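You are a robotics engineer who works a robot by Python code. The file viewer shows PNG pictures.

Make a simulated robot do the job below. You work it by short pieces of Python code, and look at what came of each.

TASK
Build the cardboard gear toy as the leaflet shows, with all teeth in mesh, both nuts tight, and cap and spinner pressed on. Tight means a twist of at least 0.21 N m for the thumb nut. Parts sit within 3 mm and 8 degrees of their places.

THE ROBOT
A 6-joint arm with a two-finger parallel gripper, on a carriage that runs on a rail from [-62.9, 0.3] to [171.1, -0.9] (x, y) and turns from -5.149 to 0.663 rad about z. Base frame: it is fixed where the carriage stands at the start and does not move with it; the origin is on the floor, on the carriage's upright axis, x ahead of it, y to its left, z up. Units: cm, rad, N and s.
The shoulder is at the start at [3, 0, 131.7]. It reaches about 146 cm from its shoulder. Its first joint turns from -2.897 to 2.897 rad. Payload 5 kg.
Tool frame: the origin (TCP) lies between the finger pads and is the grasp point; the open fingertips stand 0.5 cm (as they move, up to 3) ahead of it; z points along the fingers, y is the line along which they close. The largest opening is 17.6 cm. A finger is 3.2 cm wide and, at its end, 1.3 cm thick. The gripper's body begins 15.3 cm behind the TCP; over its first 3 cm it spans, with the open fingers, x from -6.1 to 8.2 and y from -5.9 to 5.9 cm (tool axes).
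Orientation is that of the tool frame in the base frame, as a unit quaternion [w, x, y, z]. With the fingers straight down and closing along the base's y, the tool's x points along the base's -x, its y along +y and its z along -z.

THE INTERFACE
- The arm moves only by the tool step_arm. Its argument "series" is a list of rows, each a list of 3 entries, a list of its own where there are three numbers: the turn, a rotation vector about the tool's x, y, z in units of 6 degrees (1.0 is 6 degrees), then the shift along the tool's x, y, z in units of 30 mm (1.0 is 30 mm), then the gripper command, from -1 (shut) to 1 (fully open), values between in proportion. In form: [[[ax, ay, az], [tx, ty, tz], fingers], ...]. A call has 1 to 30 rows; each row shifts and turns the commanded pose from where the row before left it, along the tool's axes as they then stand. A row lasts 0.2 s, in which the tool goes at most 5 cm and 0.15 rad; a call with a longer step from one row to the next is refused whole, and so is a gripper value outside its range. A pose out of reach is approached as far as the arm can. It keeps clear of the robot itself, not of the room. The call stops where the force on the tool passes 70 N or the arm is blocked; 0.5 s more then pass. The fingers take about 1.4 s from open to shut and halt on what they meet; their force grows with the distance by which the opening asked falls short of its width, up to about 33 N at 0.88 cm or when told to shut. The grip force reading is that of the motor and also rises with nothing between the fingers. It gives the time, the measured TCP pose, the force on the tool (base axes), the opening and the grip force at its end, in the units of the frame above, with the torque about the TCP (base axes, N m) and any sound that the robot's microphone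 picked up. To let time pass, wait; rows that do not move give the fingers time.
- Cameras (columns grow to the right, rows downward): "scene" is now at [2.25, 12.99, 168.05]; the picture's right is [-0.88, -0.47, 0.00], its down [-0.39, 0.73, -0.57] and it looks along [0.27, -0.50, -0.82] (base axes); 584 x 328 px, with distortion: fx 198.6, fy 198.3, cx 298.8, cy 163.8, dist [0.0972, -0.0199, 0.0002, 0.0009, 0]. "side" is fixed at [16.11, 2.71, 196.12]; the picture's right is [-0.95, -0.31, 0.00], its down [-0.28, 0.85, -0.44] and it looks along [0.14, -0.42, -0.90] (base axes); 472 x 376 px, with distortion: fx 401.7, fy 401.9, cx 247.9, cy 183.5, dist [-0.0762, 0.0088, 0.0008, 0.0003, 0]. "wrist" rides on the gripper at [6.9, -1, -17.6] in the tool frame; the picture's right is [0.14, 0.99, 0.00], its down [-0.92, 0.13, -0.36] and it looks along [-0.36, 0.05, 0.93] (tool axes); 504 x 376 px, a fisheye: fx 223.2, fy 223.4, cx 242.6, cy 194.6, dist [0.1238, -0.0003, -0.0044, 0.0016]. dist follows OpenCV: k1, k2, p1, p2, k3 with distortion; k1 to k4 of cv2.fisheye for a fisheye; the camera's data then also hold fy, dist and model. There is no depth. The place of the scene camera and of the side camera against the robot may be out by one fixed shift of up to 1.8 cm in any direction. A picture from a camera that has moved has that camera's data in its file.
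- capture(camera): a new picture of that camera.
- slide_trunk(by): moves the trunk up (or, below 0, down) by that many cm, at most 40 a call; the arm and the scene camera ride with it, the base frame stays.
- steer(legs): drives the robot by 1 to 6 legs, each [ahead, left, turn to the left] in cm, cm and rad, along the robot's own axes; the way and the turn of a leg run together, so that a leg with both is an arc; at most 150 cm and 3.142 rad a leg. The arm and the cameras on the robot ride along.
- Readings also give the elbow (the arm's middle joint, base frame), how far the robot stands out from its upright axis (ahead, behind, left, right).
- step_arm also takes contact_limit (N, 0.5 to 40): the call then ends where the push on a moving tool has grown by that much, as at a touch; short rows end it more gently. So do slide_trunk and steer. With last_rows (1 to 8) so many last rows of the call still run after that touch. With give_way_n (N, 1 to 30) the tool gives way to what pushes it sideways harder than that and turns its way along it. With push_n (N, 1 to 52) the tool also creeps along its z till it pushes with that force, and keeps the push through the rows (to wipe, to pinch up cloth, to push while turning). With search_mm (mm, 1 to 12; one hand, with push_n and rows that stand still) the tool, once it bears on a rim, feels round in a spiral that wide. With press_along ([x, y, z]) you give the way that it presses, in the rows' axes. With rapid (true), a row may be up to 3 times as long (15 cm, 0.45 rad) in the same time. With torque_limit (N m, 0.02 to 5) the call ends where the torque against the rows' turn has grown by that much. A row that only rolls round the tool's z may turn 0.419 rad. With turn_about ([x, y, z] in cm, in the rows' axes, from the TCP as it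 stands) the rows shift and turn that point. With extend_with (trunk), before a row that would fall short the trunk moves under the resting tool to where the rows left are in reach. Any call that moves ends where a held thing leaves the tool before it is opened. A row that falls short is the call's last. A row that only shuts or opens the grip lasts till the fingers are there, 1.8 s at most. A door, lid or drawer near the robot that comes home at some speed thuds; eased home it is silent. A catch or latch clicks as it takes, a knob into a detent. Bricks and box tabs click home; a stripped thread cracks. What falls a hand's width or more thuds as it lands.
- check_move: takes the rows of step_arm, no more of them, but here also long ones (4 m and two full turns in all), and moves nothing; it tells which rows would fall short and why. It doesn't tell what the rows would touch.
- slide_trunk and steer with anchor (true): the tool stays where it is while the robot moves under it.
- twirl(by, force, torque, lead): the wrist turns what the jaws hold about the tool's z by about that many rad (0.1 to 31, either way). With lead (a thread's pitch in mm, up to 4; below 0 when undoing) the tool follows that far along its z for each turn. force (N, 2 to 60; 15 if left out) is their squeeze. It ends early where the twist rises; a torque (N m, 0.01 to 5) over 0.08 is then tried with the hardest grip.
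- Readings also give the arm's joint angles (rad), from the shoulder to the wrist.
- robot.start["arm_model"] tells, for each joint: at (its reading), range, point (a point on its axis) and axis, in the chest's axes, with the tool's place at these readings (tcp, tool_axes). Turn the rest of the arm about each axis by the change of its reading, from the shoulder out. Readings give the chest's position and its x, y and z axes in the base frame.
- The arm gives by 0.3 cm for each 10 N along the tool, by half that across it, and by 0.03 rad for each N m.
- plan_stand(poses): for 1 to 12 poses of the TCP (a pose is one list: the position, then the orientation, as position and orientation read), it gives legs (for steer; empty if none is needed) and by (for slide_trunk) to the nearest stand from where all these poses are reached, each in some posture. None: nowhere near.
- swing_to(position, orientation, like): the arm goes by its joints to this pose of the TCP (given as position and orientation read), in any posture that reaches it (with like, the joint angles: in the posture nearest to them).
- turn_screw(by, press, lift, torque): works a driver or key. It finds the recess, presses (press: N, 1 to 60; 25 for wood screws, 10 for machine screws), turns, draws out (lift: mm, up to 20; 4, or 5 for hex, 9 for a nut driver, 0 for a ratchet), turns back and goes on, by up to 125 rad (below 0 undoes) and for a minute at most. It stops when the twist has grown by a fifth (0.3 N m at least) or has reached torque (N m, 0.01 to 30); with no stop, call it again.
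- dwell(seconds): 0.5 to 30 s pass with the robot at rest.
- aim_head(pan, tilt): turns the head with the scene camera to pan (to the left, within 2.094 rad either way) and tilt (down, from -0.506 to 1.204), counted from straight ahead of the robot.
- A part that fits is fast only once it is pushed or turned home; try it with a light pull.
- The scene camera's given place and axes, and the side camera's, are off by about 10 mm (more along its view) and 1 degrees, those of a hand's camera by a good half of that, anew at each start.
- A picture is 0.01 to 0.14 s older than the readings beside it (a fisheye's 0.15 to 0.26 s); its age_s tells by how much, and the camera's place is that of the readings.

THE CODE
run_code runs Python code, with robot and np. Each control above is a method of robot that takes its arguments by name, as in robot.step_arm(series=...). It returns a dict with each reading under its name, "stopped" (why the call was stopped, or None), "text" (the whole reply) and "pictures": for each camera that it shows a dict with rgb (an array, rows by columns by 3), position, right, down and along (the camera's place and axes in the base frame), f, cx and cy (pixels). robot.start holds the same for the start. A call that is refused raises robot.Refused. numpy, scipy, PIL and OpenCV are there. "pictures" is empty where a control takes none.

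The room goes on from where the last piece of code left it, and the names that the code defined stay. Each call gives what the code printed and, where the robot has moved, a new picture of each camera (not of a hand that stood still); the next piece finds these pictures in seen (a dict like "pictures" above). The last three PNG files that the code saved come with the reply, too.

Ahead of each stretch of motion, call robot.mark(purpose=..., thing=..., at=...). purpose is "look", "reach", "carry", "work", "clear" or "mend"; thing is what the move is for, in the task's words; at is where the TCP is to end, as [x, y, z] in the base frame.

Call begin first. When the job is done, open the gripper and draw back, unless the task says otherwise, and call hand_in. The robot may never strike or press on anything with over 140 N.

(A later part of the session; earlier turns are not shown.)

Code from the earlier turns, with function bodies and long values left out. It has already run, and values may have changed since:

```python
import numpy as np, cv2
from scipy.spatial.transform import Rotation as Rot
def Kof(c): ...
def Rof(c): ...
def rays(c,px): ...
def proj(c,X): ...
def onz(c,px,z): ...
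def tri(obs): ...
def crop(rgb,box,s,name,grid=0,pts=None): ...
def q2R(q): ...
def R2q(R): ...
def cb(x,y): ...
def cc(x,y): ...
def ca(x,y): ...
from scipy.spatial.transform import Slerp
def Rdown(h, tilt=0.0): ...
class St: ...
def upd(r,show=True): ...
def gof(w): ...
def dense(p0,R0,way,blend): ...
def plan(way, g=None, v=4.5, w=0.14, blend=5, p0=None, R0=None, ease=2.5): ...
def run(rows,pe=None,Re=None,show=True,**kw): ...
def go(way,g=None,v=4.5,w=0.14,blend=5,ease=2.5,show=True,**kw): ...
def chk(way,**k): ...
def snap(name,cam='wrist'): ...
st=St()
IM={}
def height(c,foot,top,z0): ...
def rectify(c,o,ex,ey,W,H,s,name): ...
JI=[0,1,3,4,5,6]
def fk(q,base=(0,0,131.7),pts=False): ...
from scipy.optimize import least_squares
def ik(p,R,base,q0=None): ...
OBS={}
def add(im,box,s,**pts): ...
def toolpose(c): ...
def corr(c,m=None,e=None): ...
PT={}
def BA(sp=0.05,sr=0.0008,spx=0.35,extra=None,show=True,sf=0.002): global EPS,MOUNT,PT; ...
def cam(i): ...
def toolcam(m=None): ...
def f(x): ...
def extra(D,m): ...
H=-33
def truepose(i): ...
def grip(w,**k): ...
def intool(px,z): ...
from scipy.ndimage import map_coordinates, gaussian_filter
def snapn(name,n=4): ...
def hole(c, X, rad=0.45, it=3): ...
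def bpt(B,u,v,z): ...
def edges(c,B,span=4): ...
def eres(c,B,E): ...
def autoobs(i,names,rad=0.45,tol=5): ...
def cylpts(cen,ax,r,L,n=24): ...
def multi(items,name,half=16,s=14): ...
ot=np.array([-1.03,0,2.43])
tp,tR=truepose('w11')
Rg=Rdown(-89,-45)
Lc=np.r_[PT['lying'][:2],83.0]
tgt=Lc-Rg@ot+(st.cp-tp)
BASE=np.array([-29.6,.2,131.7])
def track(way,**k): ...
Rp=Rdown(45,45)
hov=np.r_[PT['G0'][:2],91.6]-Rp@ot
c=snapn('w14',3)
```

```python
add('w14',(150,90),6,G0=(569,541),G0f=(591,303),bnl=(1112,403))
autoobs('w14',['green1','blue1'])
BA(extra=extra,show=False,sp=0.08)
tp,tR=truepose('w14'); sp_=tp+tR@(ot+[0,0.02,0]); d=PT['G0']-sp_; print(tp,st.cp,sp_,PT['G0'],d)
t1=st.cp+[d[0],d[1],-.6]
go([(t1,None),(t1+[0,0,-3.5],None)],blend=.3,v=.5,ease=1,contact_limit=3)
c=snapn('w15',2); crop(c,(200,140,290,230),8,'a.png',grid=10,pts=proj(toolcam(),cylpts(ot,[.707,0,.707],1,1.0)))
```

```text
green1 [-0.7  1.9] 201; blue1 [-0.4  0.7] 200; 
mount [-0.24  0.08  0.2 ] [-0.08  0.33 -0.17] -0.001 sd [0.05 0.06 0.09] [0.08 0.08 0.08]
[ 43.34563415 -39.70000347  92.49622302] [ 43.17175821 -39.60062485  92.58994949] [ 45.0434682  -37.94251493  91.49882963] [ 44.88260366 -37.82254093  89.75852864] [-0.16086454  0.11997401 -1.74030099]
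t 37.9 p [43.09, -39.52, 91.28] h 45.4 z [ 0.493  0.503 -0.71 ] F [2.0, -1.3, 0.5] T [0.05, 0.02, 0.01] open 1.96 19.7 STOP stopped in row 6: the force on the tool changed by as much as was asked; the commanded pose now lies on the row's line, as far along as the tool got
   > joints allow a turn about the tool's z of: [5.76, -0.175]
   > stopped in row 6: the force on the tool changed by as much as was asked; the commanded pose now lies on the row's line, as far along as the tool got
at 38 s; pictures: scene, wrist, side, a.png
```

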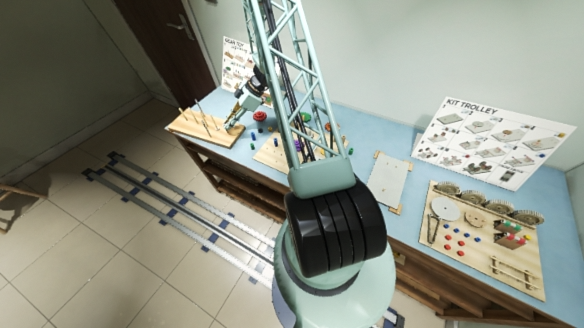

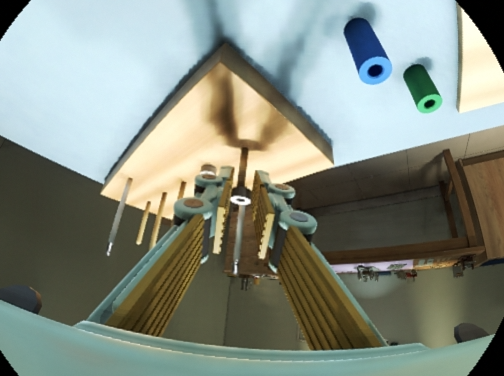

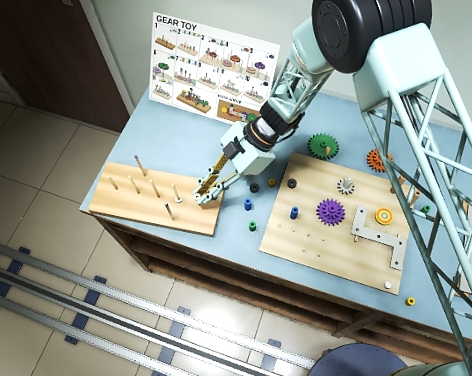

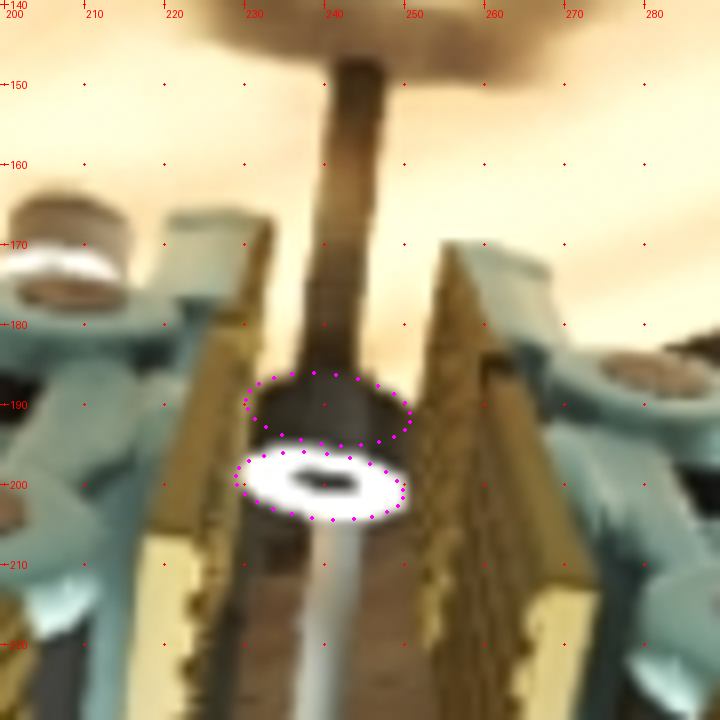

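```python
src6=r'''
def run(rows,pe=None,Re=None,show=True,**kw):
    n=len(rows); k=int(np.ceil(n/30)); m=int(np.ceil(n/k))
    ps=[st.cp.copy()];Rs=[st.cR.copy()]
    for rw in rows:
        ps.append(ps[-1]+Rs[-1]@np.array(rw[1])*3); Rs.append(Rs[-1]@Rot.from_rotvec(np.array(rw[0])*np.radians(6)).as_matrix())
    for i in range(0,n,m):
        r=robot.step_arm(series=rows[i:i+m],**kw)
        if r['stopped']: break
    upd(r,show); st.g=rows[-1][2]
    if 'push_n' in kw or 'give_way_n' in kw: st.cp=st.p.copy(); st.cR=st.R.copy()
    elif r['stopped']:
        T=np.linspace(0,n,50*n+1); Pp=np.array([np.interp(T,np.arange(n+1),np.array(ps)[:,a]) for a in range(3)]).T
        RR=Slerp(np.arange(n+1),Rot.from_matrix(np.array(Rs)))(T)
        j=np.argmin(np.linalg.norm(Pp-st.p,axis=1)**2+(5*(RR*Rot.from_matrix(st.R.T)).magnitude())**2)
        st.cp=Pp[j]; st.cR=RR[j].as_matrix()
    else:
        st.cp=ps[-1]; st.cR=Rs[-1]
        if show: print('   err',(st.p-st.cp).round(2),np.degrees(Rot.from_matrix(st.R@st.cR.T).as_rotvec()).round(2))
    st.log.append((r['t'],st.p.copy(),r['force'],r['opening']))
    return r
def upd(r,show=True):
    st.r=r; st.p=np.array(r['position'],float); st.R=q2R(r['orientation']); st.open=r['opening']
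    if show:
        h=np.degrees(np.arctan2(-st.R[1,0],-st.R[0,0]))
        print('t',r['t'],'p',r['position'],'h %.1f'%h,'z',st.R[:,2].round(3),'F',r['force'],'T',r['wrist_torque'],'open',r['opening'],r['finger_force'])
        keys=['t:','position:','orientation:','force:','wrist_torque:','opening:','finger_force:','joint angles:','elbow:','trunk travel','robot x, y','stands out','chest ','head pan','joints allow']
        for l in r['text'].splitlines():
            if not any(l.startswith(k) for k in keys): print('   >',l)
    return r
'''
open('lib6.py','w').write(src6); exec(src6)
st.cp=np.r_[t1[:2],91.3]; st.cR=Rp
t2=st.cp+[.07,-.045,0]
go([(t2,None),(np.r_[t2[:2],88.45],None)],blend=.05,v=.5,ease=1,contact_limit=4)
c=snapn('w16',2); crop(c,(200,140,290,230),8,'a.png',grid=10,pts=proj(toolcam(),cylpts(ot,[.707,0,.707],1,1.0)))
```

```text
t 39.1 p [43.19, -39.49, 91.1] h 45.4 z [ 0.493  0.503 -0.71 ] F [-0.4, -0.3, -0.4] T [-0.01, 0.04, 0.04] open 1.96 19.6
   > stopped in row 3: the force on the tool changed by as much as was asked; the commanded pose now lies on the row's line, as far along as the tool got
at 39 s; pictures: scene, wrist, side, a.png
```

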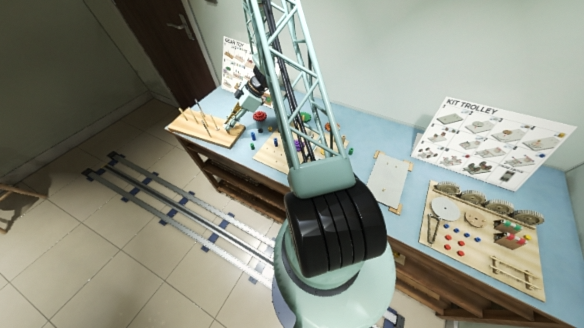

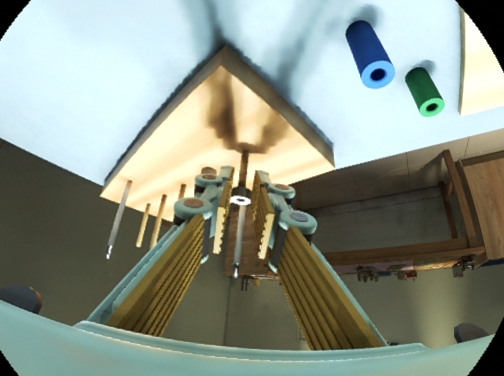

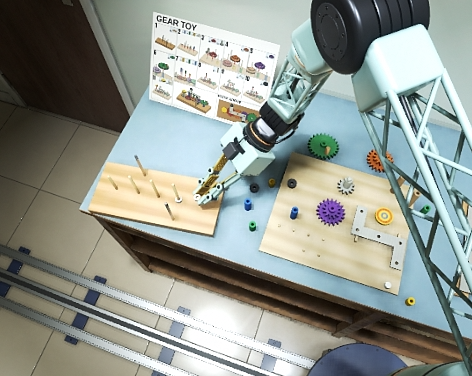

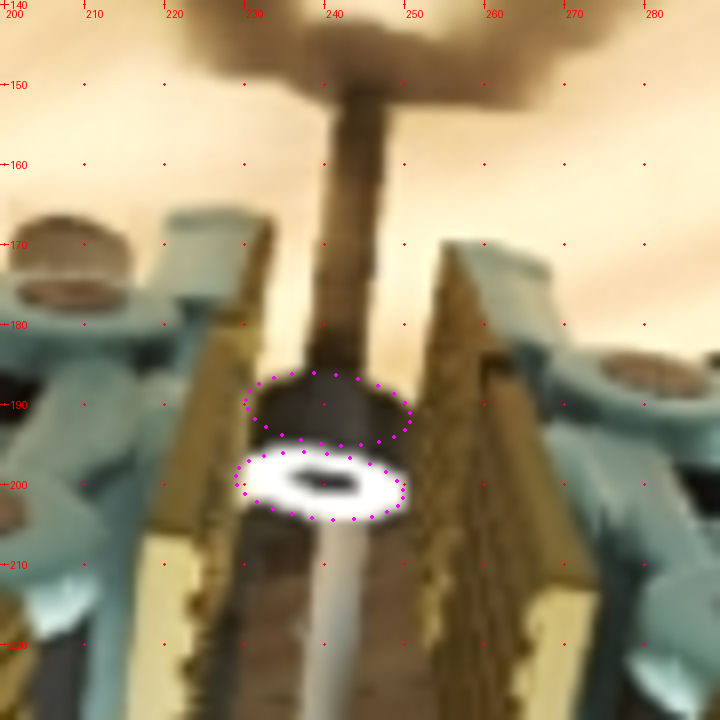

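```python
print(st.cp)
go([(np.r_[st.cp[:2],88.45],None)],v=.5,ease=1,contact_limit=6)
c=snapn('w17',2); crop(c,(200,140,290,230),8,'a.png',grid=10,pts=proj(toolcam(),cylpts(ot,[.707,0,.707],1,1.0)))
```

```text
[ 43.08089767 -39.52566484  91.10357846]
t 40.9 p [43.23, -39.51, 88.25] h 45.4 z [ 0.499  0.503 -0.706] F [2.9, -2.1, 2.0] T [0.0, -0.06, -0.1] open 1.96 19.2
   err [ 0.15  0.02 -0.2 ] [-0.   -0.13  0.32]
at 41 s; pictures: scene, wrist, side, a.png
```

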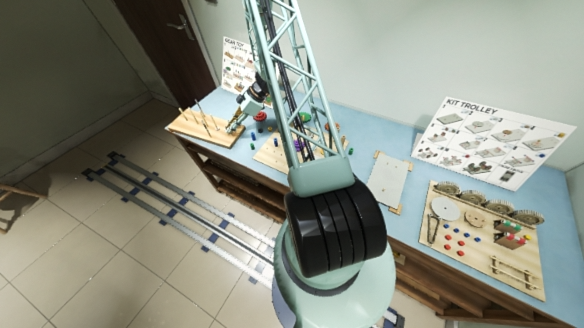

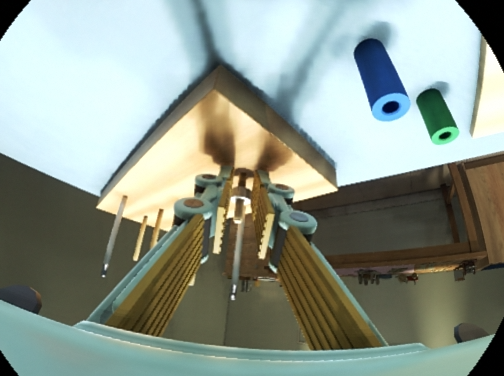

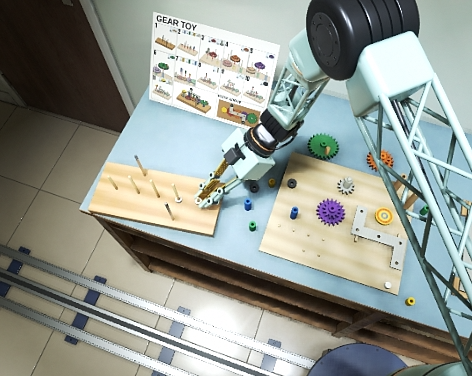

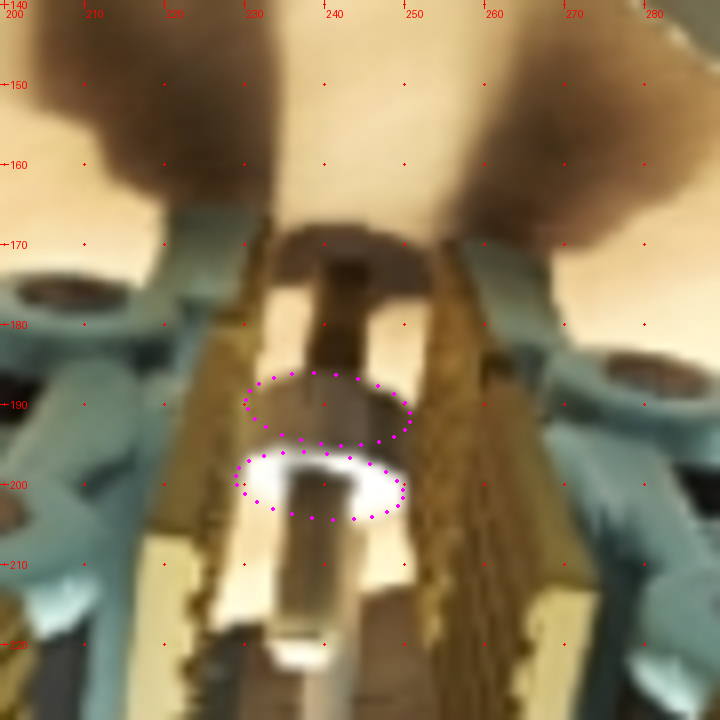

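```python
robot.mark(purpose='clear',thing='white spacer',at=(st.cp+[-3,-3,6]).tolist())
grip(3.2)
c=snapn('w18',1)
def vcyl(xy,z0,L,r=1.0): return cylpts(np.r_[xy[:2],z0+L/2],[0,0,1],r,L)
def colour_fit(name,ims,z0,L0,hue,r=1.0):
    # fit x,y,L of an upright cylinder to the colour silhouette
    data=[]
    for i in ims:
        c=cam(i); p=proj(c,vcyl(PT[name],z0,L0)); x0,y0=np.maximum(p.min(0).astype(int)-4,0); x1,y1=p.max(0).astype(int)+5
        f=c['rgb'][y0:y1,x0:x1].astype(float); data.append((c,x0,y0,f))
    return data
for nm,ims,z0,L,fn in [('yel1',['w2','w3','w4'],82.0,2.3,'a.png'),('yel2',['w3','w11','w12'],82.0,2.3,'b.png'),('green2',['w3','w4','w5'],82.0,3.7,'c.png')]:
    xy=PT[nm] if nm=='yel1' else onz(cam('w3'),OBS[('w3',nm)],z0+L)[0]
    print(nm,xy,PT[nm])
    multi([(cam(i),np.r_[xy[:2],z0+L/2],vcyl(xy,z0,L)) for i in ims],fn,half=18,s=12)
```

```text
t 42.1 p [43.23, -39.51, 88.23] h 45.5 z [ 0.497  0.503 -0.707] F [0.0, -0.3, -0.2] T [0.02, -0.03, 0.04] open 3.22 0.1
   > mean force: [0.18, -0.29, -0.17]
yel1 [ 26.5446657  -52.23934352  84.15762396] [ 26.5446657  -52.23934352  84.15762396]
yel2 [-20.41982361 -29.34908993  84.3       ] [-20.73799217 -29.30162175  84.04461049]
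green2 [-20.55433984 -57.74855703  85.7       ] [-20.32426977 -57.63491888  85.89724547]
at 42 s; pictures: scene, wrist, side, a.png, b.png, c.png
```

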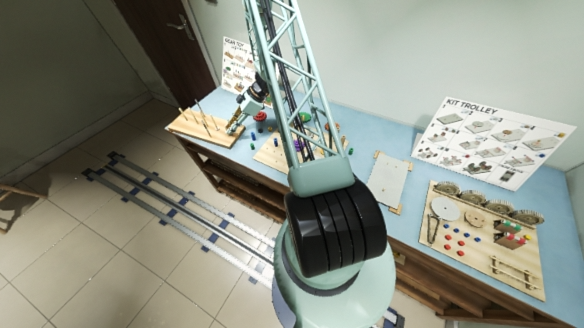

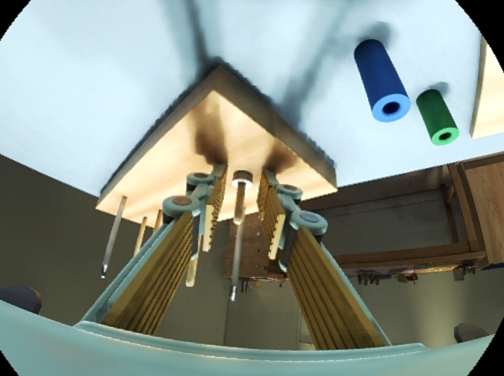

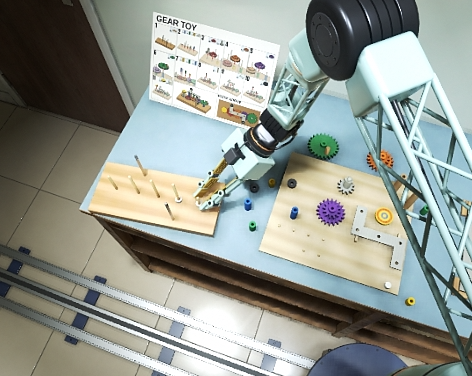

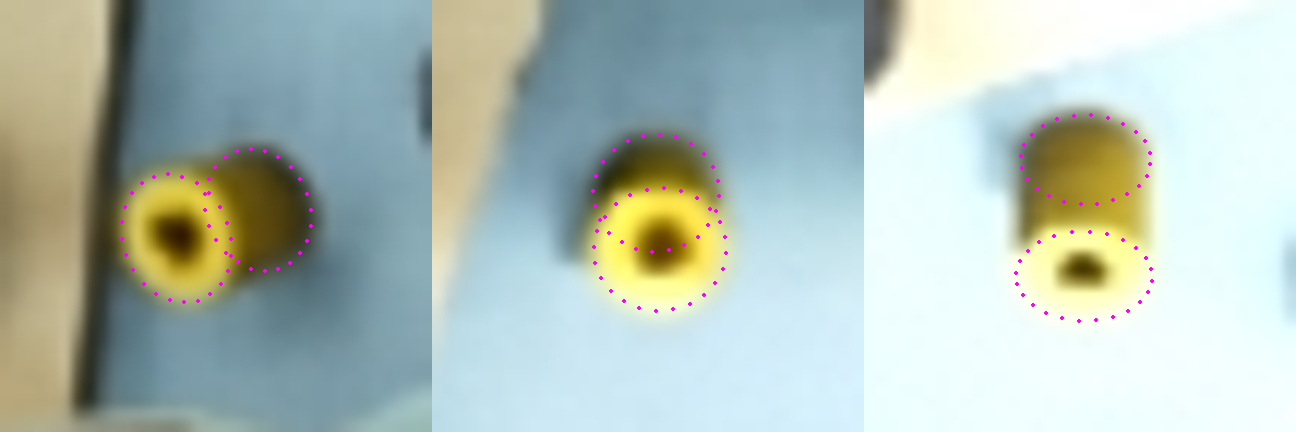

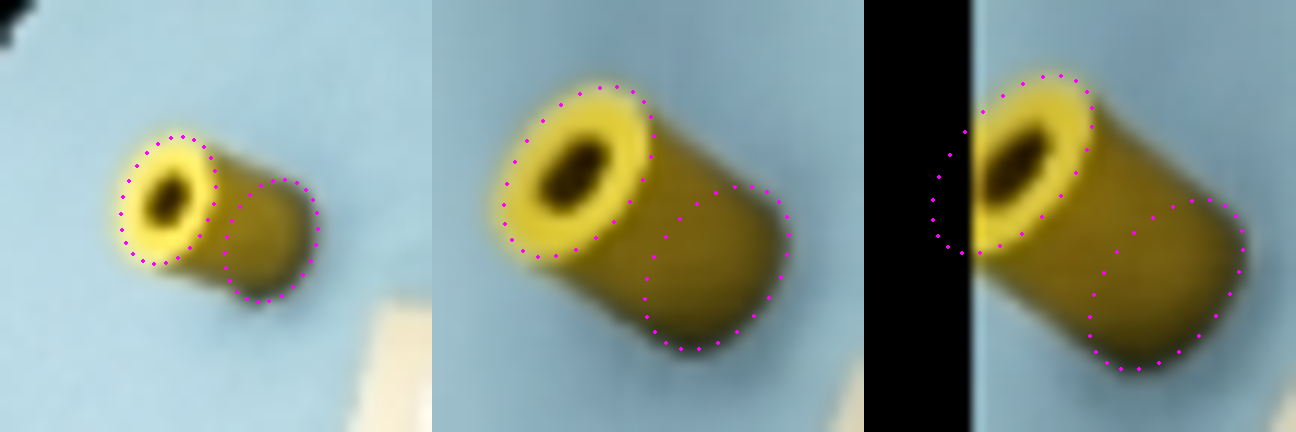

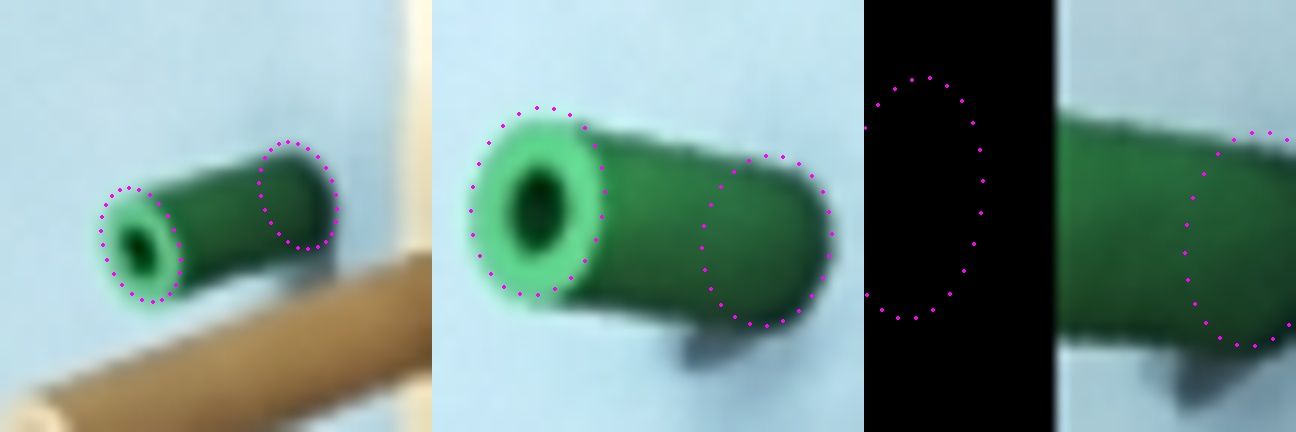

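```python
ZB=84.85; ZT=81.88
B=np.array([58.25,-36.2,0.1225,39,17.0])
src7=r'''
def locate(i,B0=None,show=True,sz=.08,sr=.001,feat=None):
    # board pose (x,y,yaw) as seen from picture i; tool z and tilt are eased by priors
    B0=B if B0 is None else B0
    x=np.r_[B0[:3],0,0,0]
    def un(x): return corr(IM[i],None,np.r_[0,0,x[3],x[4],x[5],0]),np.r_[x[:3],B0[3:]]
    for span in (5,2):
        c,b=un(x); E=edges(c,b,span)
        def f(x):
            c,b=un(x); o=[eres(c,b,E)/.5,(x[:2]-B0[:2])/1,[(x[2]-B0[2])/.03,x[3]/sz,x[4]/sr,x[5]/sr]]
            if feat: o+=[(proj(c,peg(k,b))[0]-v)/.25 for k,v in feat.items()]
            return np.concatenate(o)
        s=least_squares(f,x,loss='cauchy',f_scale=1,x_scale=[.1,.1,.01,.1,.001,.001]); x=s.x
    c,b=un(x); p,R=toolpose(IM[i]); p=p+[0,0,x[3]]; R=Rot.from_rotvec([x[4],x[5],0]).as_matrix()@R
    if show: print(i,[int(((E[:,0]==a)&(E[:,1]==q)).sum()) for a,q in [(0,1),(0,-1),(1,1),(1,-1)]],'B',b[:2].round(2),b[2].round(4),'dz %.2f'%x[3],np.degrees(x[4:]).round(2),'mad %.2f'%np.median(np.abs(eres(c,b,E))))
    return b,p,R,c,E
def inb(b,X): return Rot.from_euler('z',-b[2]).apply(np.array(X)-[b[0],b[1],0])
def peg(k,b=None):
    b=B if b is None else b
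    u,v,z=PEG[k[:2]]; return bpt(b,u,v,ZB if k.endswith('f') else z)
'''
open('lib7.py','w').write(src7); exec(src7)
for i in ['w1','w2']:
    b,p,R,c,E=locate(i)
    print({k:inb(b,onz(c,OBS[(i,k)],PT[k][2])[0])[:2].round(2).tolist() for k in ['G0','G1','G2','G3','G4','Pa','Pb']})
for i in ['w7','w8','w9']:
    b,p,R,c,E=locate(i); print(inb(b,p+R@intool((241.9,185.6),2.6)).round(2))
for i in ['w15','w16','w17']:
    b,p,R,c,E=locate(i); print(inb(b,p+R@ot).round(2))
print({k:PT[k][2].round(2) for k in ['G0','G1','G2','G3','G4','Pa','Pb','G1f','bnl']})
```

```text
w1 [24, 28, 20, 85] B [ 58.05 -36.26] 0.1204 dz -0.08 [ 0.02 -0.01] mad 0.09
{'G0': [-13.47, 0.0], 'G1': [-7.03, -0.03], 'G2': [-0.62, -0.03], 'G3': [5.88, 0.0], 'G4': [13.09, -0.02], 'Pa': [-7.01, 6.18], 'Pb': [5.84, -6.22]}
w2 [13, 39, 40, 91] B [ 58.35 -35.99] 0.1219 dz -0.15 [-0.   -0.01] mad 0.12
{'G0': [-13.47, -0.05], 'G1': [-7.09, -0.05], 'G2': [-0.69, -0.05], 'G3': [5.83, -0.06], 'G4': [13.06, -0.07], 'Pa': [-7.05, 6.12], 'Pb': [5.73, -6.23]}
w7 [3, 39, 21, 60] B [ 58.17 -36.18] 0.1229 dz -0.11 [0.   0.46] mad 0.12
[-6.95 -0.1  99.11]
w8 [0, 39, 28, 61] B [ 58.21 -36.15] 0.1217 dz -0.21 [-0.01  0.45] mad 0.07
[-6.910e+00 -5.000e-02  9.428e+01]
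w9 [0, 39, 46, 65] B [ 58.35 -36.14] 0.1211 dz 0.07 [-0.01  0.34] mad 0.08
[-7.040e+00 -8.000e-02  8.549e+01]
w15 [0, 30, 0, 14] B [ 58.26 -35.51] 0.1226 dz -0.00 [-0.  0.] mad 0.06
[-13.53  -0.65  90.33]
w16 [0, 38, 0, 0] B [ 58.29 -36.19] 0.1202 dz -0.00 [-0.  0.] mad 0.08
[-1.352e+01  2.000e-02  8.988e+01]
w17 [0, 33, 3, 0] B [ 58.42 -37.65] 0.1227 dz 0.01 [ 0. -0.] mad 0.07
[-13.55   1.48  87.22]
{'G0': np.float64(89.76), 'G1': np.float64(95.74), 'G2': np.float64(95.73), 'G3': np.float64(95.61), 'G4': np.float64(92.95), 'Pa': np.float64(96.71), 'Pb': np.float64(96.63), 'G1f': np.float64(84.83), 'bnl': np.float64(84.77)}
at 42 s; pictures: none, as the robot has not moved
```

```python
src7=src7.replace("o=[eres(c,b,E)/.5,","o=[rob(eres(c,b,E)/.3)*.4,").replace("loss='cauchy',f_scale=1,","")+"\ndef rob(r): return np.sign(r)*np.sqrt(np.log1p(r*r))\n"
open('lib7.py','w').write(src7); exec(src7)
for i in ['w7','w8','w9']:
    b,p,R,c,E=locate(i); print(inb(b,p+R@intool((241.9,185.6),2.6)).round(2))
PEG={'G0':(-13.45,-.05,89.8),'G1':(-7.03,-.05,95.75),'G2':(-.62,-.05,95.75),'G3':(5.8,-.05,95.75),'G4':(13.02,-.05,93.0),'Pa':(-7.03,6.15,96.7),'Pb':(5.8,-6.25,96.7)}
RH=Rdown(H)
tgt=np.r_[PT['yel1'][:2],86.05]
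w=[(st.cp+[-3.5,-3.5,6.5],None,st.g),(tgt+[1,1,9],RH,gof(3.4)),(tgt,RH,gof(3.4))]
rows,pe,Re=plan(w,blend=[3,4]); t=robot.check_move(series=rows)['text']; print(len(rows),t); print(track(w,blend=[3,4])[::2])
```

```text
w7 [4, 39, 21, 61] B [ 58.32 -36.22] 0.1204 dz -0.06 [-0.    0.01] mad 0.15
[-7.080e+00 -6.000e-02  9.916e+01]
w8 [0, 39, 29, 61] B [ 58.31 -36.18] 0.1195 dz -0.13 [-0.    0.01] mad 0.17
[-6.990e+00 -2.000e-02  9.436e+01]
w9 [0, 39, 46, 66] B [ 58.4  -36.16] 0.1192 dz 0.07 [-0.01  0.03] mad 0.14
[-7.070e+00 -7.000e-02  8.549e+01]
18 every row is in reach
[[ 0.82  1.11  1.75  1.27  0.83 -2.76  0.  ]
 [ 0.88  1.04  1.78  1.18  0.86 -2.71  0.  ]
 [ 0.88  0.97  1.86  1.23  0.72 -2.55  0.  ]
 [ 0.86  0.93  1.92  1.26  0.57 -2.34  0.  ]
 [ 0.83  0.89  1.95  1.19  0.42 -2.03  0.  ]
 [ 0.81  0.87  1.96  0.9   0.31 -1.51  0.  ]
 [ 0.78  0.86  1.93  0.37  0.3  -0.74  0.  ]
 [ 0.76  0.9   1.87  0.    0.37 -0.18  0.  ]
 [ 0.78  0.98  1.86  0.    0.3  -0.2   0.  ]]
at 42 s; pictures: scene, wrist, side
```

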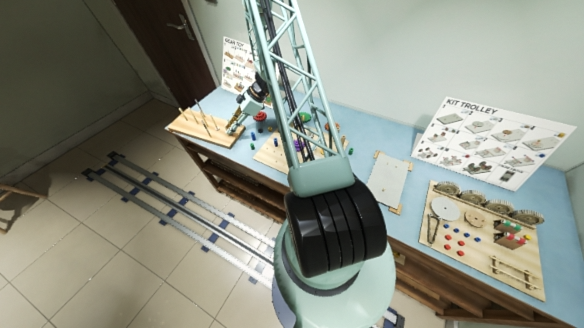

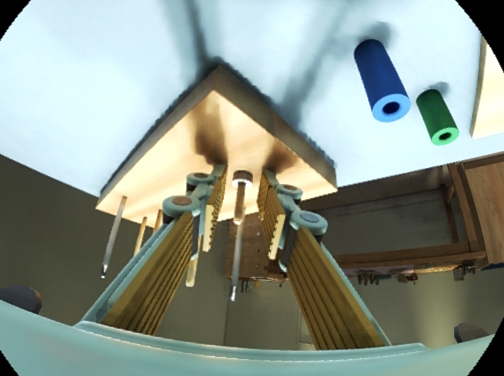

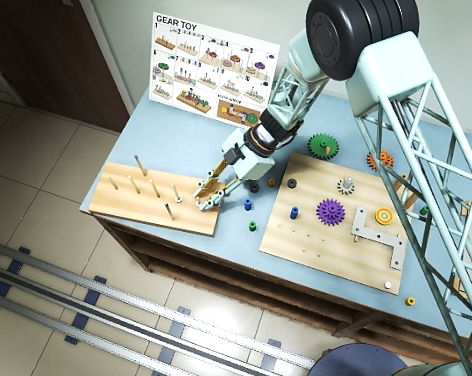

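```python
robot.mark(purpose='reach',thing='yellow spacer',at=tgt.tolist())
go(w,blend=[3,4],w=0.11,v=3.5)
c=snapn('w19',2); crop(c,(200,150,290,230),8,'a.png',grid=10,pts=proj(toolcam(),cylpts([0,0,86.05-83.07],[0,0,1],1,2.4)))
```

```text
t 46.9 p [26.62, -52.32, 85.86] h -32.4 z [-0.002 -0.001 -1.   ] F [0.1, 0.1, 0.0] T [0.0, 0.02, 0.02] open 3.28 0.0
   err [ 0.08 -0.08 -0.19] [-0.08  0.14  0.59]
at 47 s; pictures: scene, wrist, side, a.png
```

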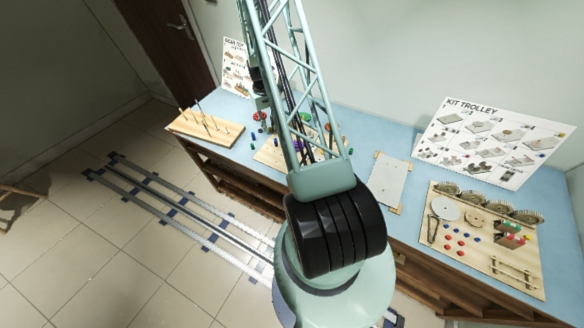

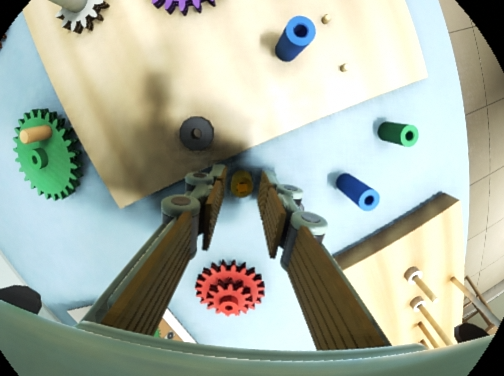

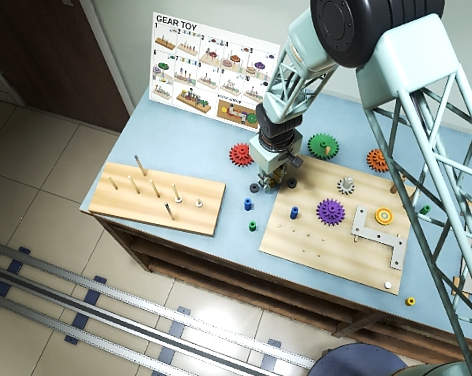

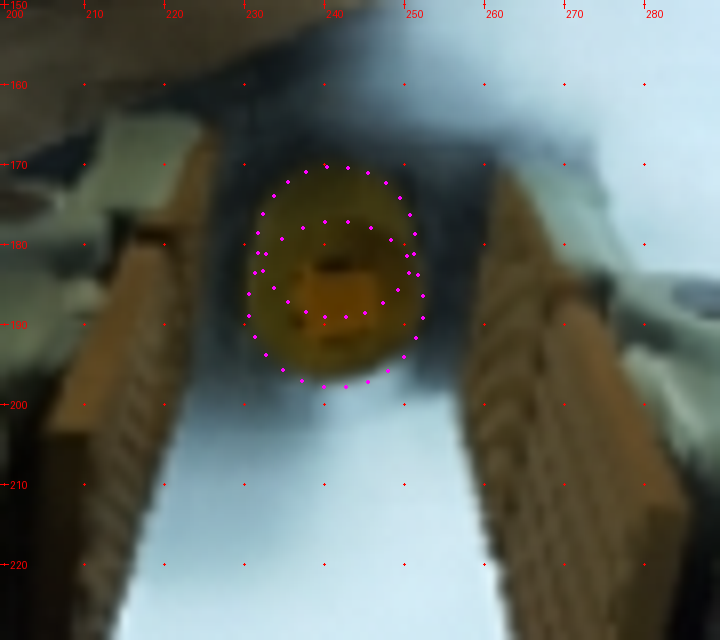

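```python
def rebook(k=1.0):
    st.cp=st.cp+k*(st.p-st.cp); st.cR=Rot.from_rotvec(k*Rot.from_matrix(st.R@st.cR.T).as_rotvec()).as_matrix()@st.cR
st.cp=st.cp+[0.05,-.03,-.17]; st.cR=Rot.from_euler('z',.5,degrees=True).as_matrix()@st.cR
grip(1.4)
zb=4.0
tg=peg('G2')+[0,0,zb+1.2]
robot.mark(purpose='carry',thing='yellow spacer',at=[tg[0],tg[1],ZB+zb])
go([(st.cp+[0,0,9],None),(tg+[-9,-5,1.5],RH),(tg,RH)],blend=[7,6])
c=snapn('w20',3); b,p,R,c,E=locate('w20'); print(R.T@(peg('G2',b)-p), inb(b,p))
crop(c,(180,90,310,230),8,'a.png',grid=10,pts=np.r_[proj(toolcam(),cylpts([0,0,zb-1.2],[0,0,1],1,2.4)),proj(c,[peg(k,b) for k in ['G0','G1','G2','G2f','Pa','Paf']])]);
```

```text
t 47.7 p [26.6, -52.34, 85.91] h -32.4 z [-0.001 -0.002 -1.   ] F [-0.3, 0.0, -1.0] T [-0.01, 0.01, 0.02] open 1.99 15.9
   > mean force: [-0.15, 0.13, 0.15]
t 50.8 p [57.79, -36.43, 100.93] h -33.2 z [ 0.001 -0.002 -1.   ] F [-1.3, 1.1, -0.7] T [-0.02, -0.02, 0.03] open 1.99 16.6
   err [ 0.15 -0.1  -0.02] [-0.14 -0.08 -0.24]
w20 [12, 39, 15, 64] B [ 58.28 -35.98] 0.1169 dz -0.05 [-0.01  0.01] mad 0.10
[0.1978059  0.07792747 5.1515888 ] [ -0.50606452  -0.22307438 100.90180852]
at 51 s; pictures: scene, wrist, side, a.png
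```

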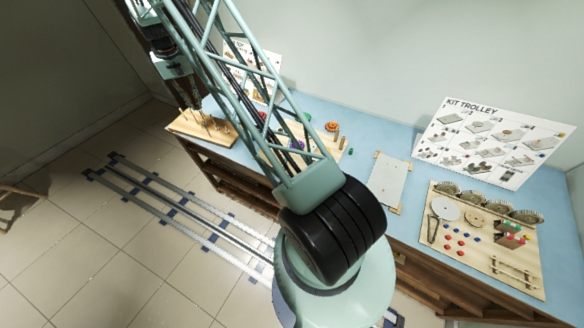

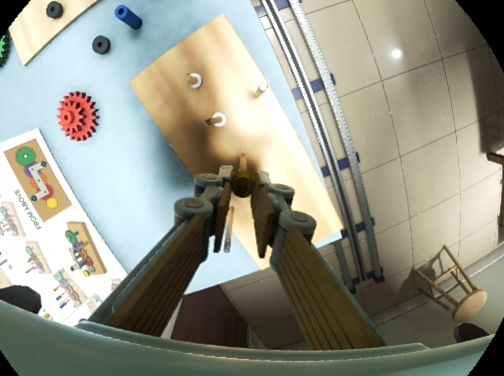

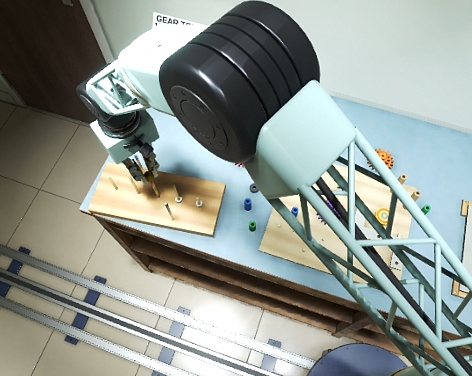

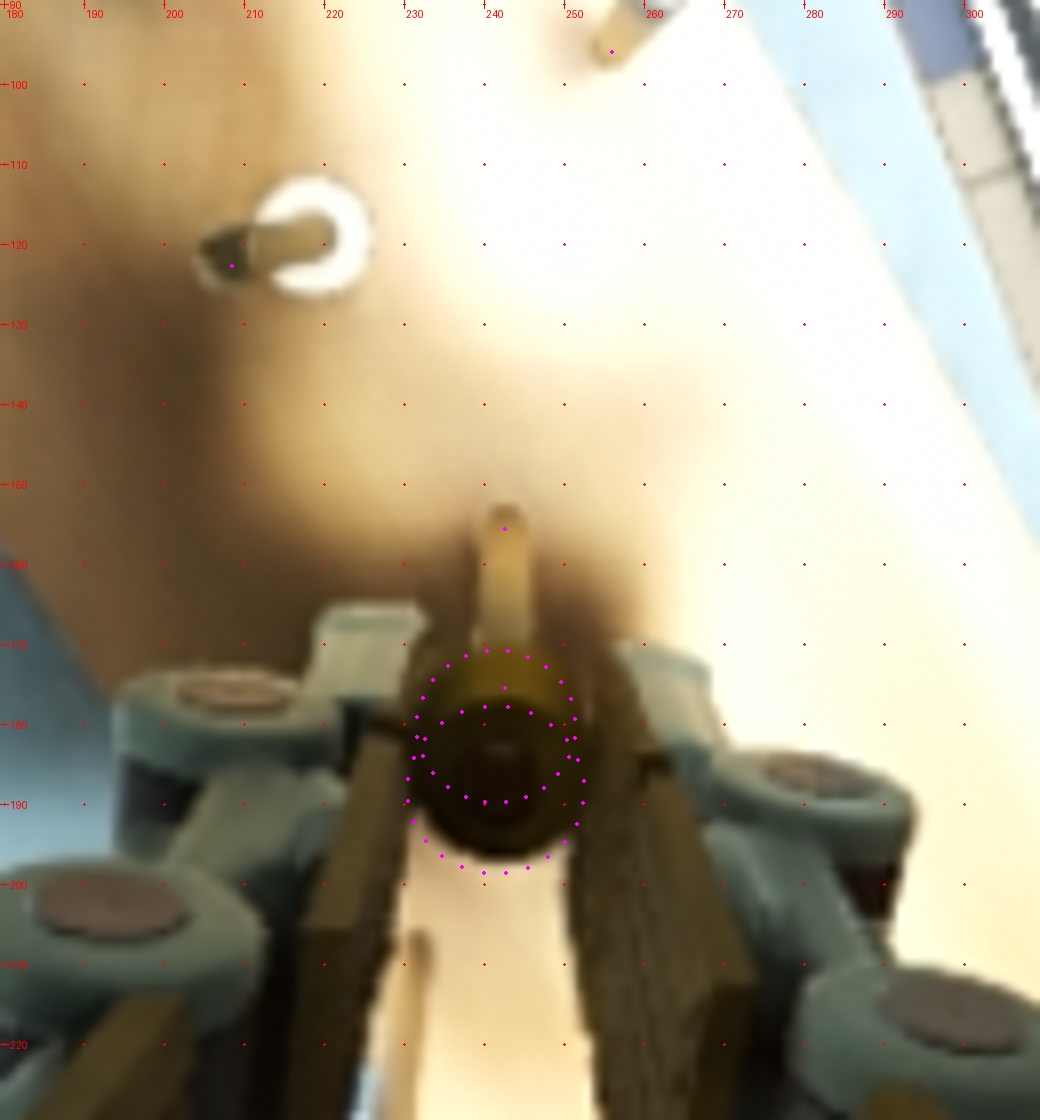

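```python
def thread(dt,ztip,zend,lim=5,depth=1.2,fast=1.6):
    # dt: shift in tool x,y; ztip: TCP height at which the part meets the tip
    xy=(st.cp+st.cR@np.r_[dt,0])[:2]
    r=go([(np.r_[xy,min(st.cp[2]-.05,ztip+.5)],None),(np.r_[xy,ztip-depth],None)],blend=.15,v=.5,ease=.7,contact_limit=lim)
    if r['stopped'] or zend is None: return r
    F=np.array(r['force'])
    if np.linalg.norm(F)>3.2: print('force high'); return r
    return go([(np.r_[xy,zend],None)],v=fast)
thread([.18,.05],95.75+zb,ZB+zb+.1)
c=snapn('w21',2); crop(c,(200,150,290,230),6,'a.png',grid=10)
```

```text
t 52.4 p [57.59, -36.31, 98.47] h -33.1 z [ 0.001 -0.004 -1.   ] F [1.0, -1.2, 0.3] T [-0.05, 0.0, 0.0] open 1.99 16.3
   err [ 0.07 -0.12 -0.08] [-0.25 -0.04 -0.13]
t 54.5 p [57.63, -36.25, 88.94] h -33.1 z [-0.001 -0.002 -1.   ] F [0.1, -2.3, 0.3] T [-0.01, -0.05, 0.0] open 1.99 16.4
   err [ 0.11 -0.06 -0.01] [-0.11  0.03 -0.1 ]
at 55 s; pictures: scene, wrist, side, a.png
```

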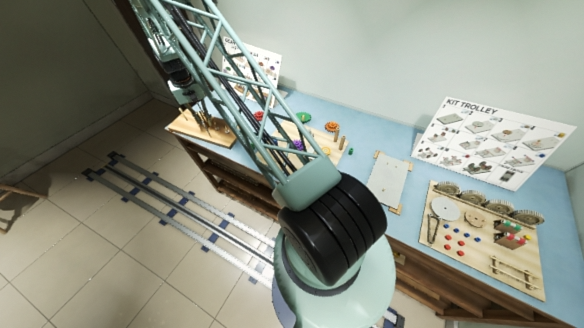

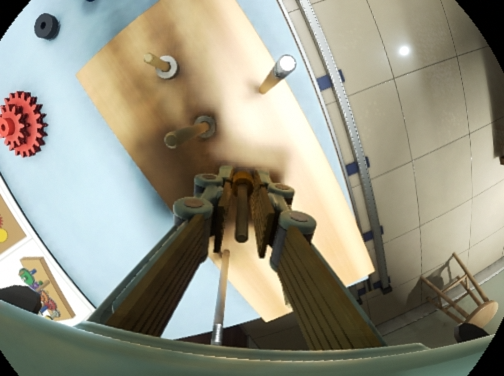

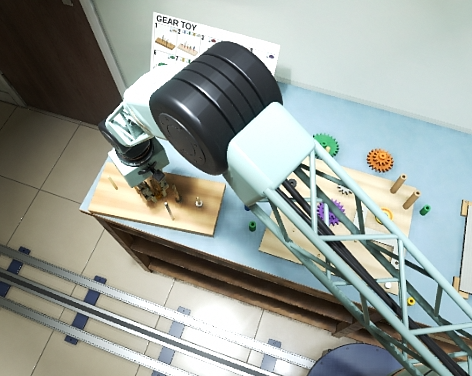

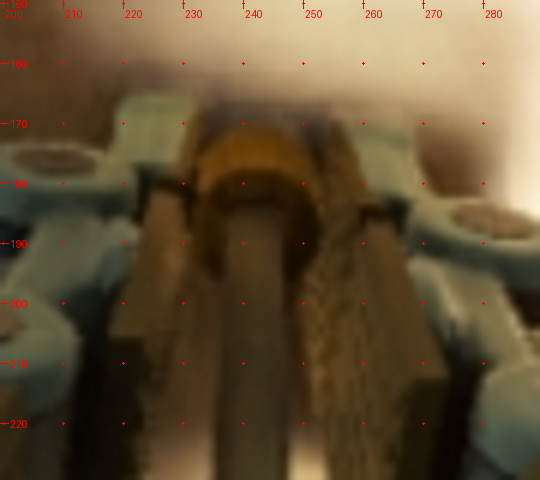

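```python
ZT=81.88
def release(thing,w=3.2,zup=100.6):
    robot.mark(purpose='clear',thing=thing,at=[st.cp[0],st.cp[1],zup]); grip(w)
def fetch(thing,xy,z,R,w,zup=100.6,zover=None,via=None,**k):
    tgt=np.r_[xy[:2],z]; robot.mark(purpose='reach',thing=thing,at=tgt.tolist())
    zover=z+9 if zover is None else zover
    way=[(np.r_[st.cp[:2],zup+1.5],None,st.g)]+([] if via is None else via)+[(np.r_[xy[:2],zover],R,gof(w)),(tgt,R,gof(w))]
    bl=[1.8]+([] if via is None else [8]*len(via))+[4]
    return go(way,blend=bl,**k)
release('yellow spacer')
fetch('green spacer',PT['green1'],86.5,RH,3.4,via=[((44,-36.5,101.5),None,gof(3.4))],zover=97)
c=snapn('w22',2)
zb=st.p[2]-ZT; L=3.8
crop(c,(200,150,290,230),6,'a.png',grid=10,pts=proj(toolcam(),cylpts([0,0,zb-L/2],[0,0,1],1,L)));
```

```text
t 55.1 p [57.62, -36.23, 88.92] h -33.1 z [-0.001 -0.002 -1.   ] F [0.5, 0.4, -0.3] T [-0.01, 0.02, 0.0] open 3.18 0.3
   > mean force: [0.09, -0.75, -0.07]
t 58.5 p [28.05, -36.52, 86.23] h -33.1 z [ 0.001  0.002 -1.   ] F [-0.3, -0.2, 0.2] T [0.0, -0.04, -0.01] open 3.4 0.1
   err [ 0.25 -0.   -0.27] [ 0.11 -0.03 -0.13]
at 59 s; pictures: scene, wrist, side, a.png
```

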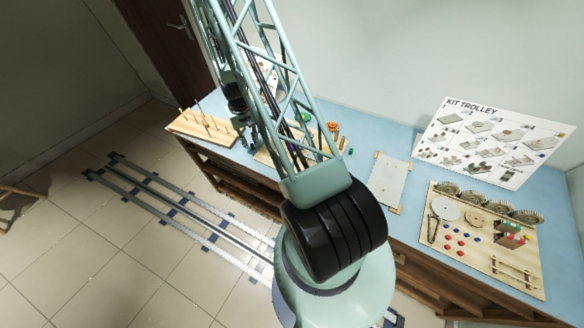

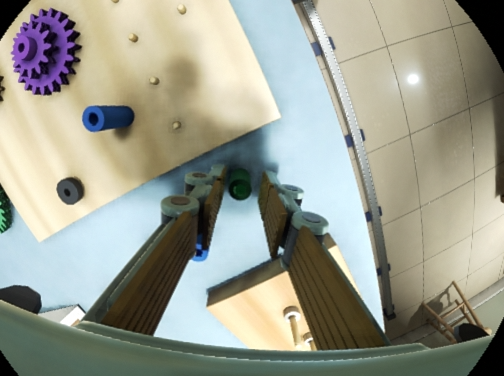

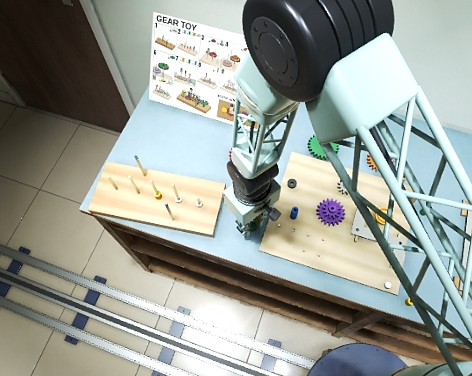

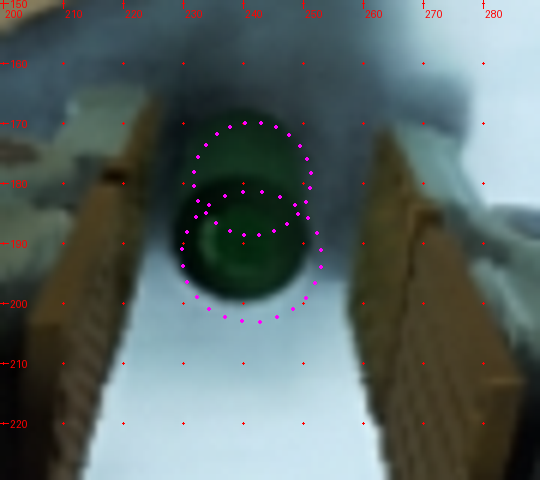

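```python
def rim_x(c,ztop,r=1.0,x0=0,bias=.4,y=0.0):
    tc=toolcam(); g=c['rgb'].astype(float).mean(2)
    def low(x):
        p=proj(tc,cylpts([x,y,ztop],[0,0,1],r,0,360)); return p[np.argmax(p[:,1])]
    p=low(x0); s=np.arange(-7,7,.1); v=np.mean([map_coordinates(g,[p[1]+s,p[0]+k+0*s],order=1) for k in(-1,0,1)],axis=0)
    k=np.argmax(np.abs(np.gradient(v))[15:-15])+15; a,b=v[max(k-22,0)],v[min(k+22,len(v)-1)]
    seg=np.arange(max(k-15,0),min(k+15,len(v)-1)); j=seg[np.argmin(np.abs(v[seg]-(a+b)/2))]
    vv=p[1]+s[j]+(bias if b>a else -bias)
    return least_squares(lambda x:[low(x[0])[1]-vv],[x0],diff_step=None).x[0],a,b
def hover_check(name,k,zb,L,r=1.0,x0=0,n=3,box=(180,100,310,230),fn='a.png',y0=0.01):
    c=snapn(name,n); b,p,R,c,E=locate(name); pt=R.T@(peg(k,b)-p); x,a_,b_=rim_x(c,zb-L,r,x0)
    print('peg in tool',pt.round(2),'part x %.2f'%x,int(a_),int(b_))
    ks=['G0','G1','G2','G3','G4','Pa','Pb']
    crop(c,box,7,fn,grid=10,pts=np.r_[proj(toolcam(),cylpts([x,y0,zb-L/2],[0,0,1],r,L)),proj(c,[peg(q,b) for q in ks]+[peg(q+'f',b) for q in ks])])
    return pt[:2]-[x,y0],pt
print(rim_x(IM['w20'],1.6),rim_x(IM['w7'],2.1))
grip(1.4)
tg=peg('G3')+[0,0,zb+1.2]-RH@[.25,0,0]-[.1,-.07,0]
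robot.mark(purpose='carry',thing='green spacer',at=[tg[0],tg[1],ZB+zb])
go([(st.cp+[0,0,10],None),(np.r_[44,-36.5,103.],RH),(tg+[-3,0,.8],RH),(tg,RH)],blend=[7,6,2])
dt,pt=hover_check('w23','G3',zb,L,x0=.25); print(dt)
```

```text
(np.float64(0.08991508089184136), np.float64(13.818311691739877), np.float64(195.20191408188893)) (np.float64(-0.09192424790672833), np.float64(21.886780597564), np.float64(210.32426231799445))
t 59.3 p [28.06, -36.52, 86.25] h -33.1 z [ 0.002  0.001 -1.   ] F [0.1, 0.9, -0.2] T [0.01, -0.03, 0.0] open 2.0 16.8
   > mean force: [-0.28, 0.2, 0.02]
t 62.2 p [64.29, -35.69, 101.23] h -33.1 z [-0.005  0.004 -1.   ] F [0.6, -0.8, 0.6] T [0.03, 0.08, -0.03] open 2.0 16.5
   err [ 0.17 -0.08 -0.07] [ 0.21  0.3  -0.1 ]
w23 [6, 25, 26, 61] B [ 58.89 -36.26] 0.1187 dz 0.12 [-0.    0.02] mad 0.06
peg in tool [-0.29  0.23  5.54] part x 0.15 4 96
[-0.43099816  0.21743125]
at 62 s; pictures: scene, wrist, side, a.png
```

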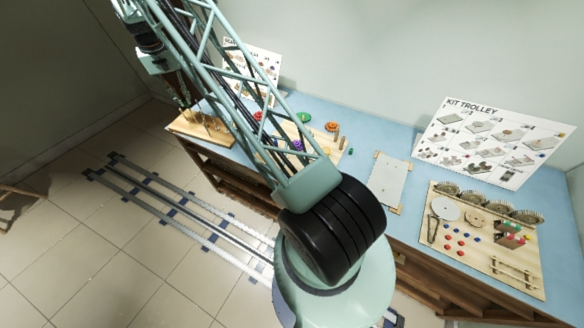

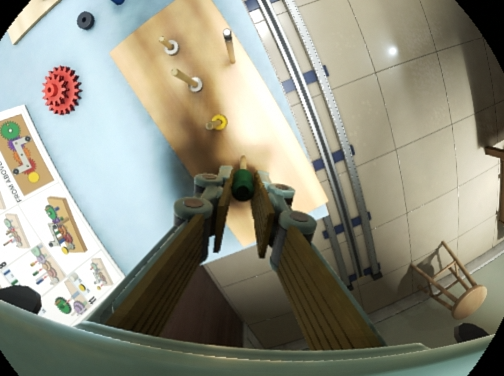

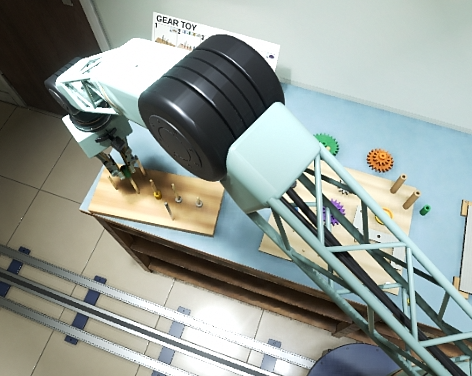

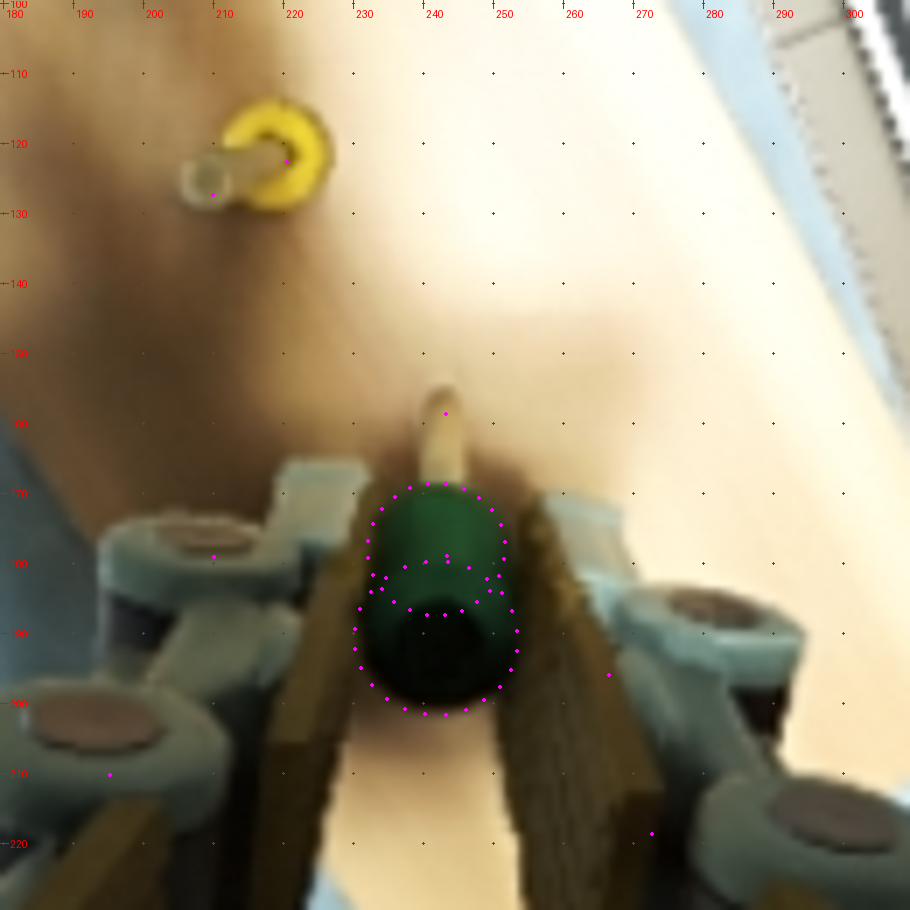

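```python
crop(IM['w23'],(145,20,265,170),9,'a.png',grid=10)
crop(IM['w20'],(175,60,285,170),9,'b.png',grid=10);
```

```text
at 62 s; pictures: a.png, b.png
```

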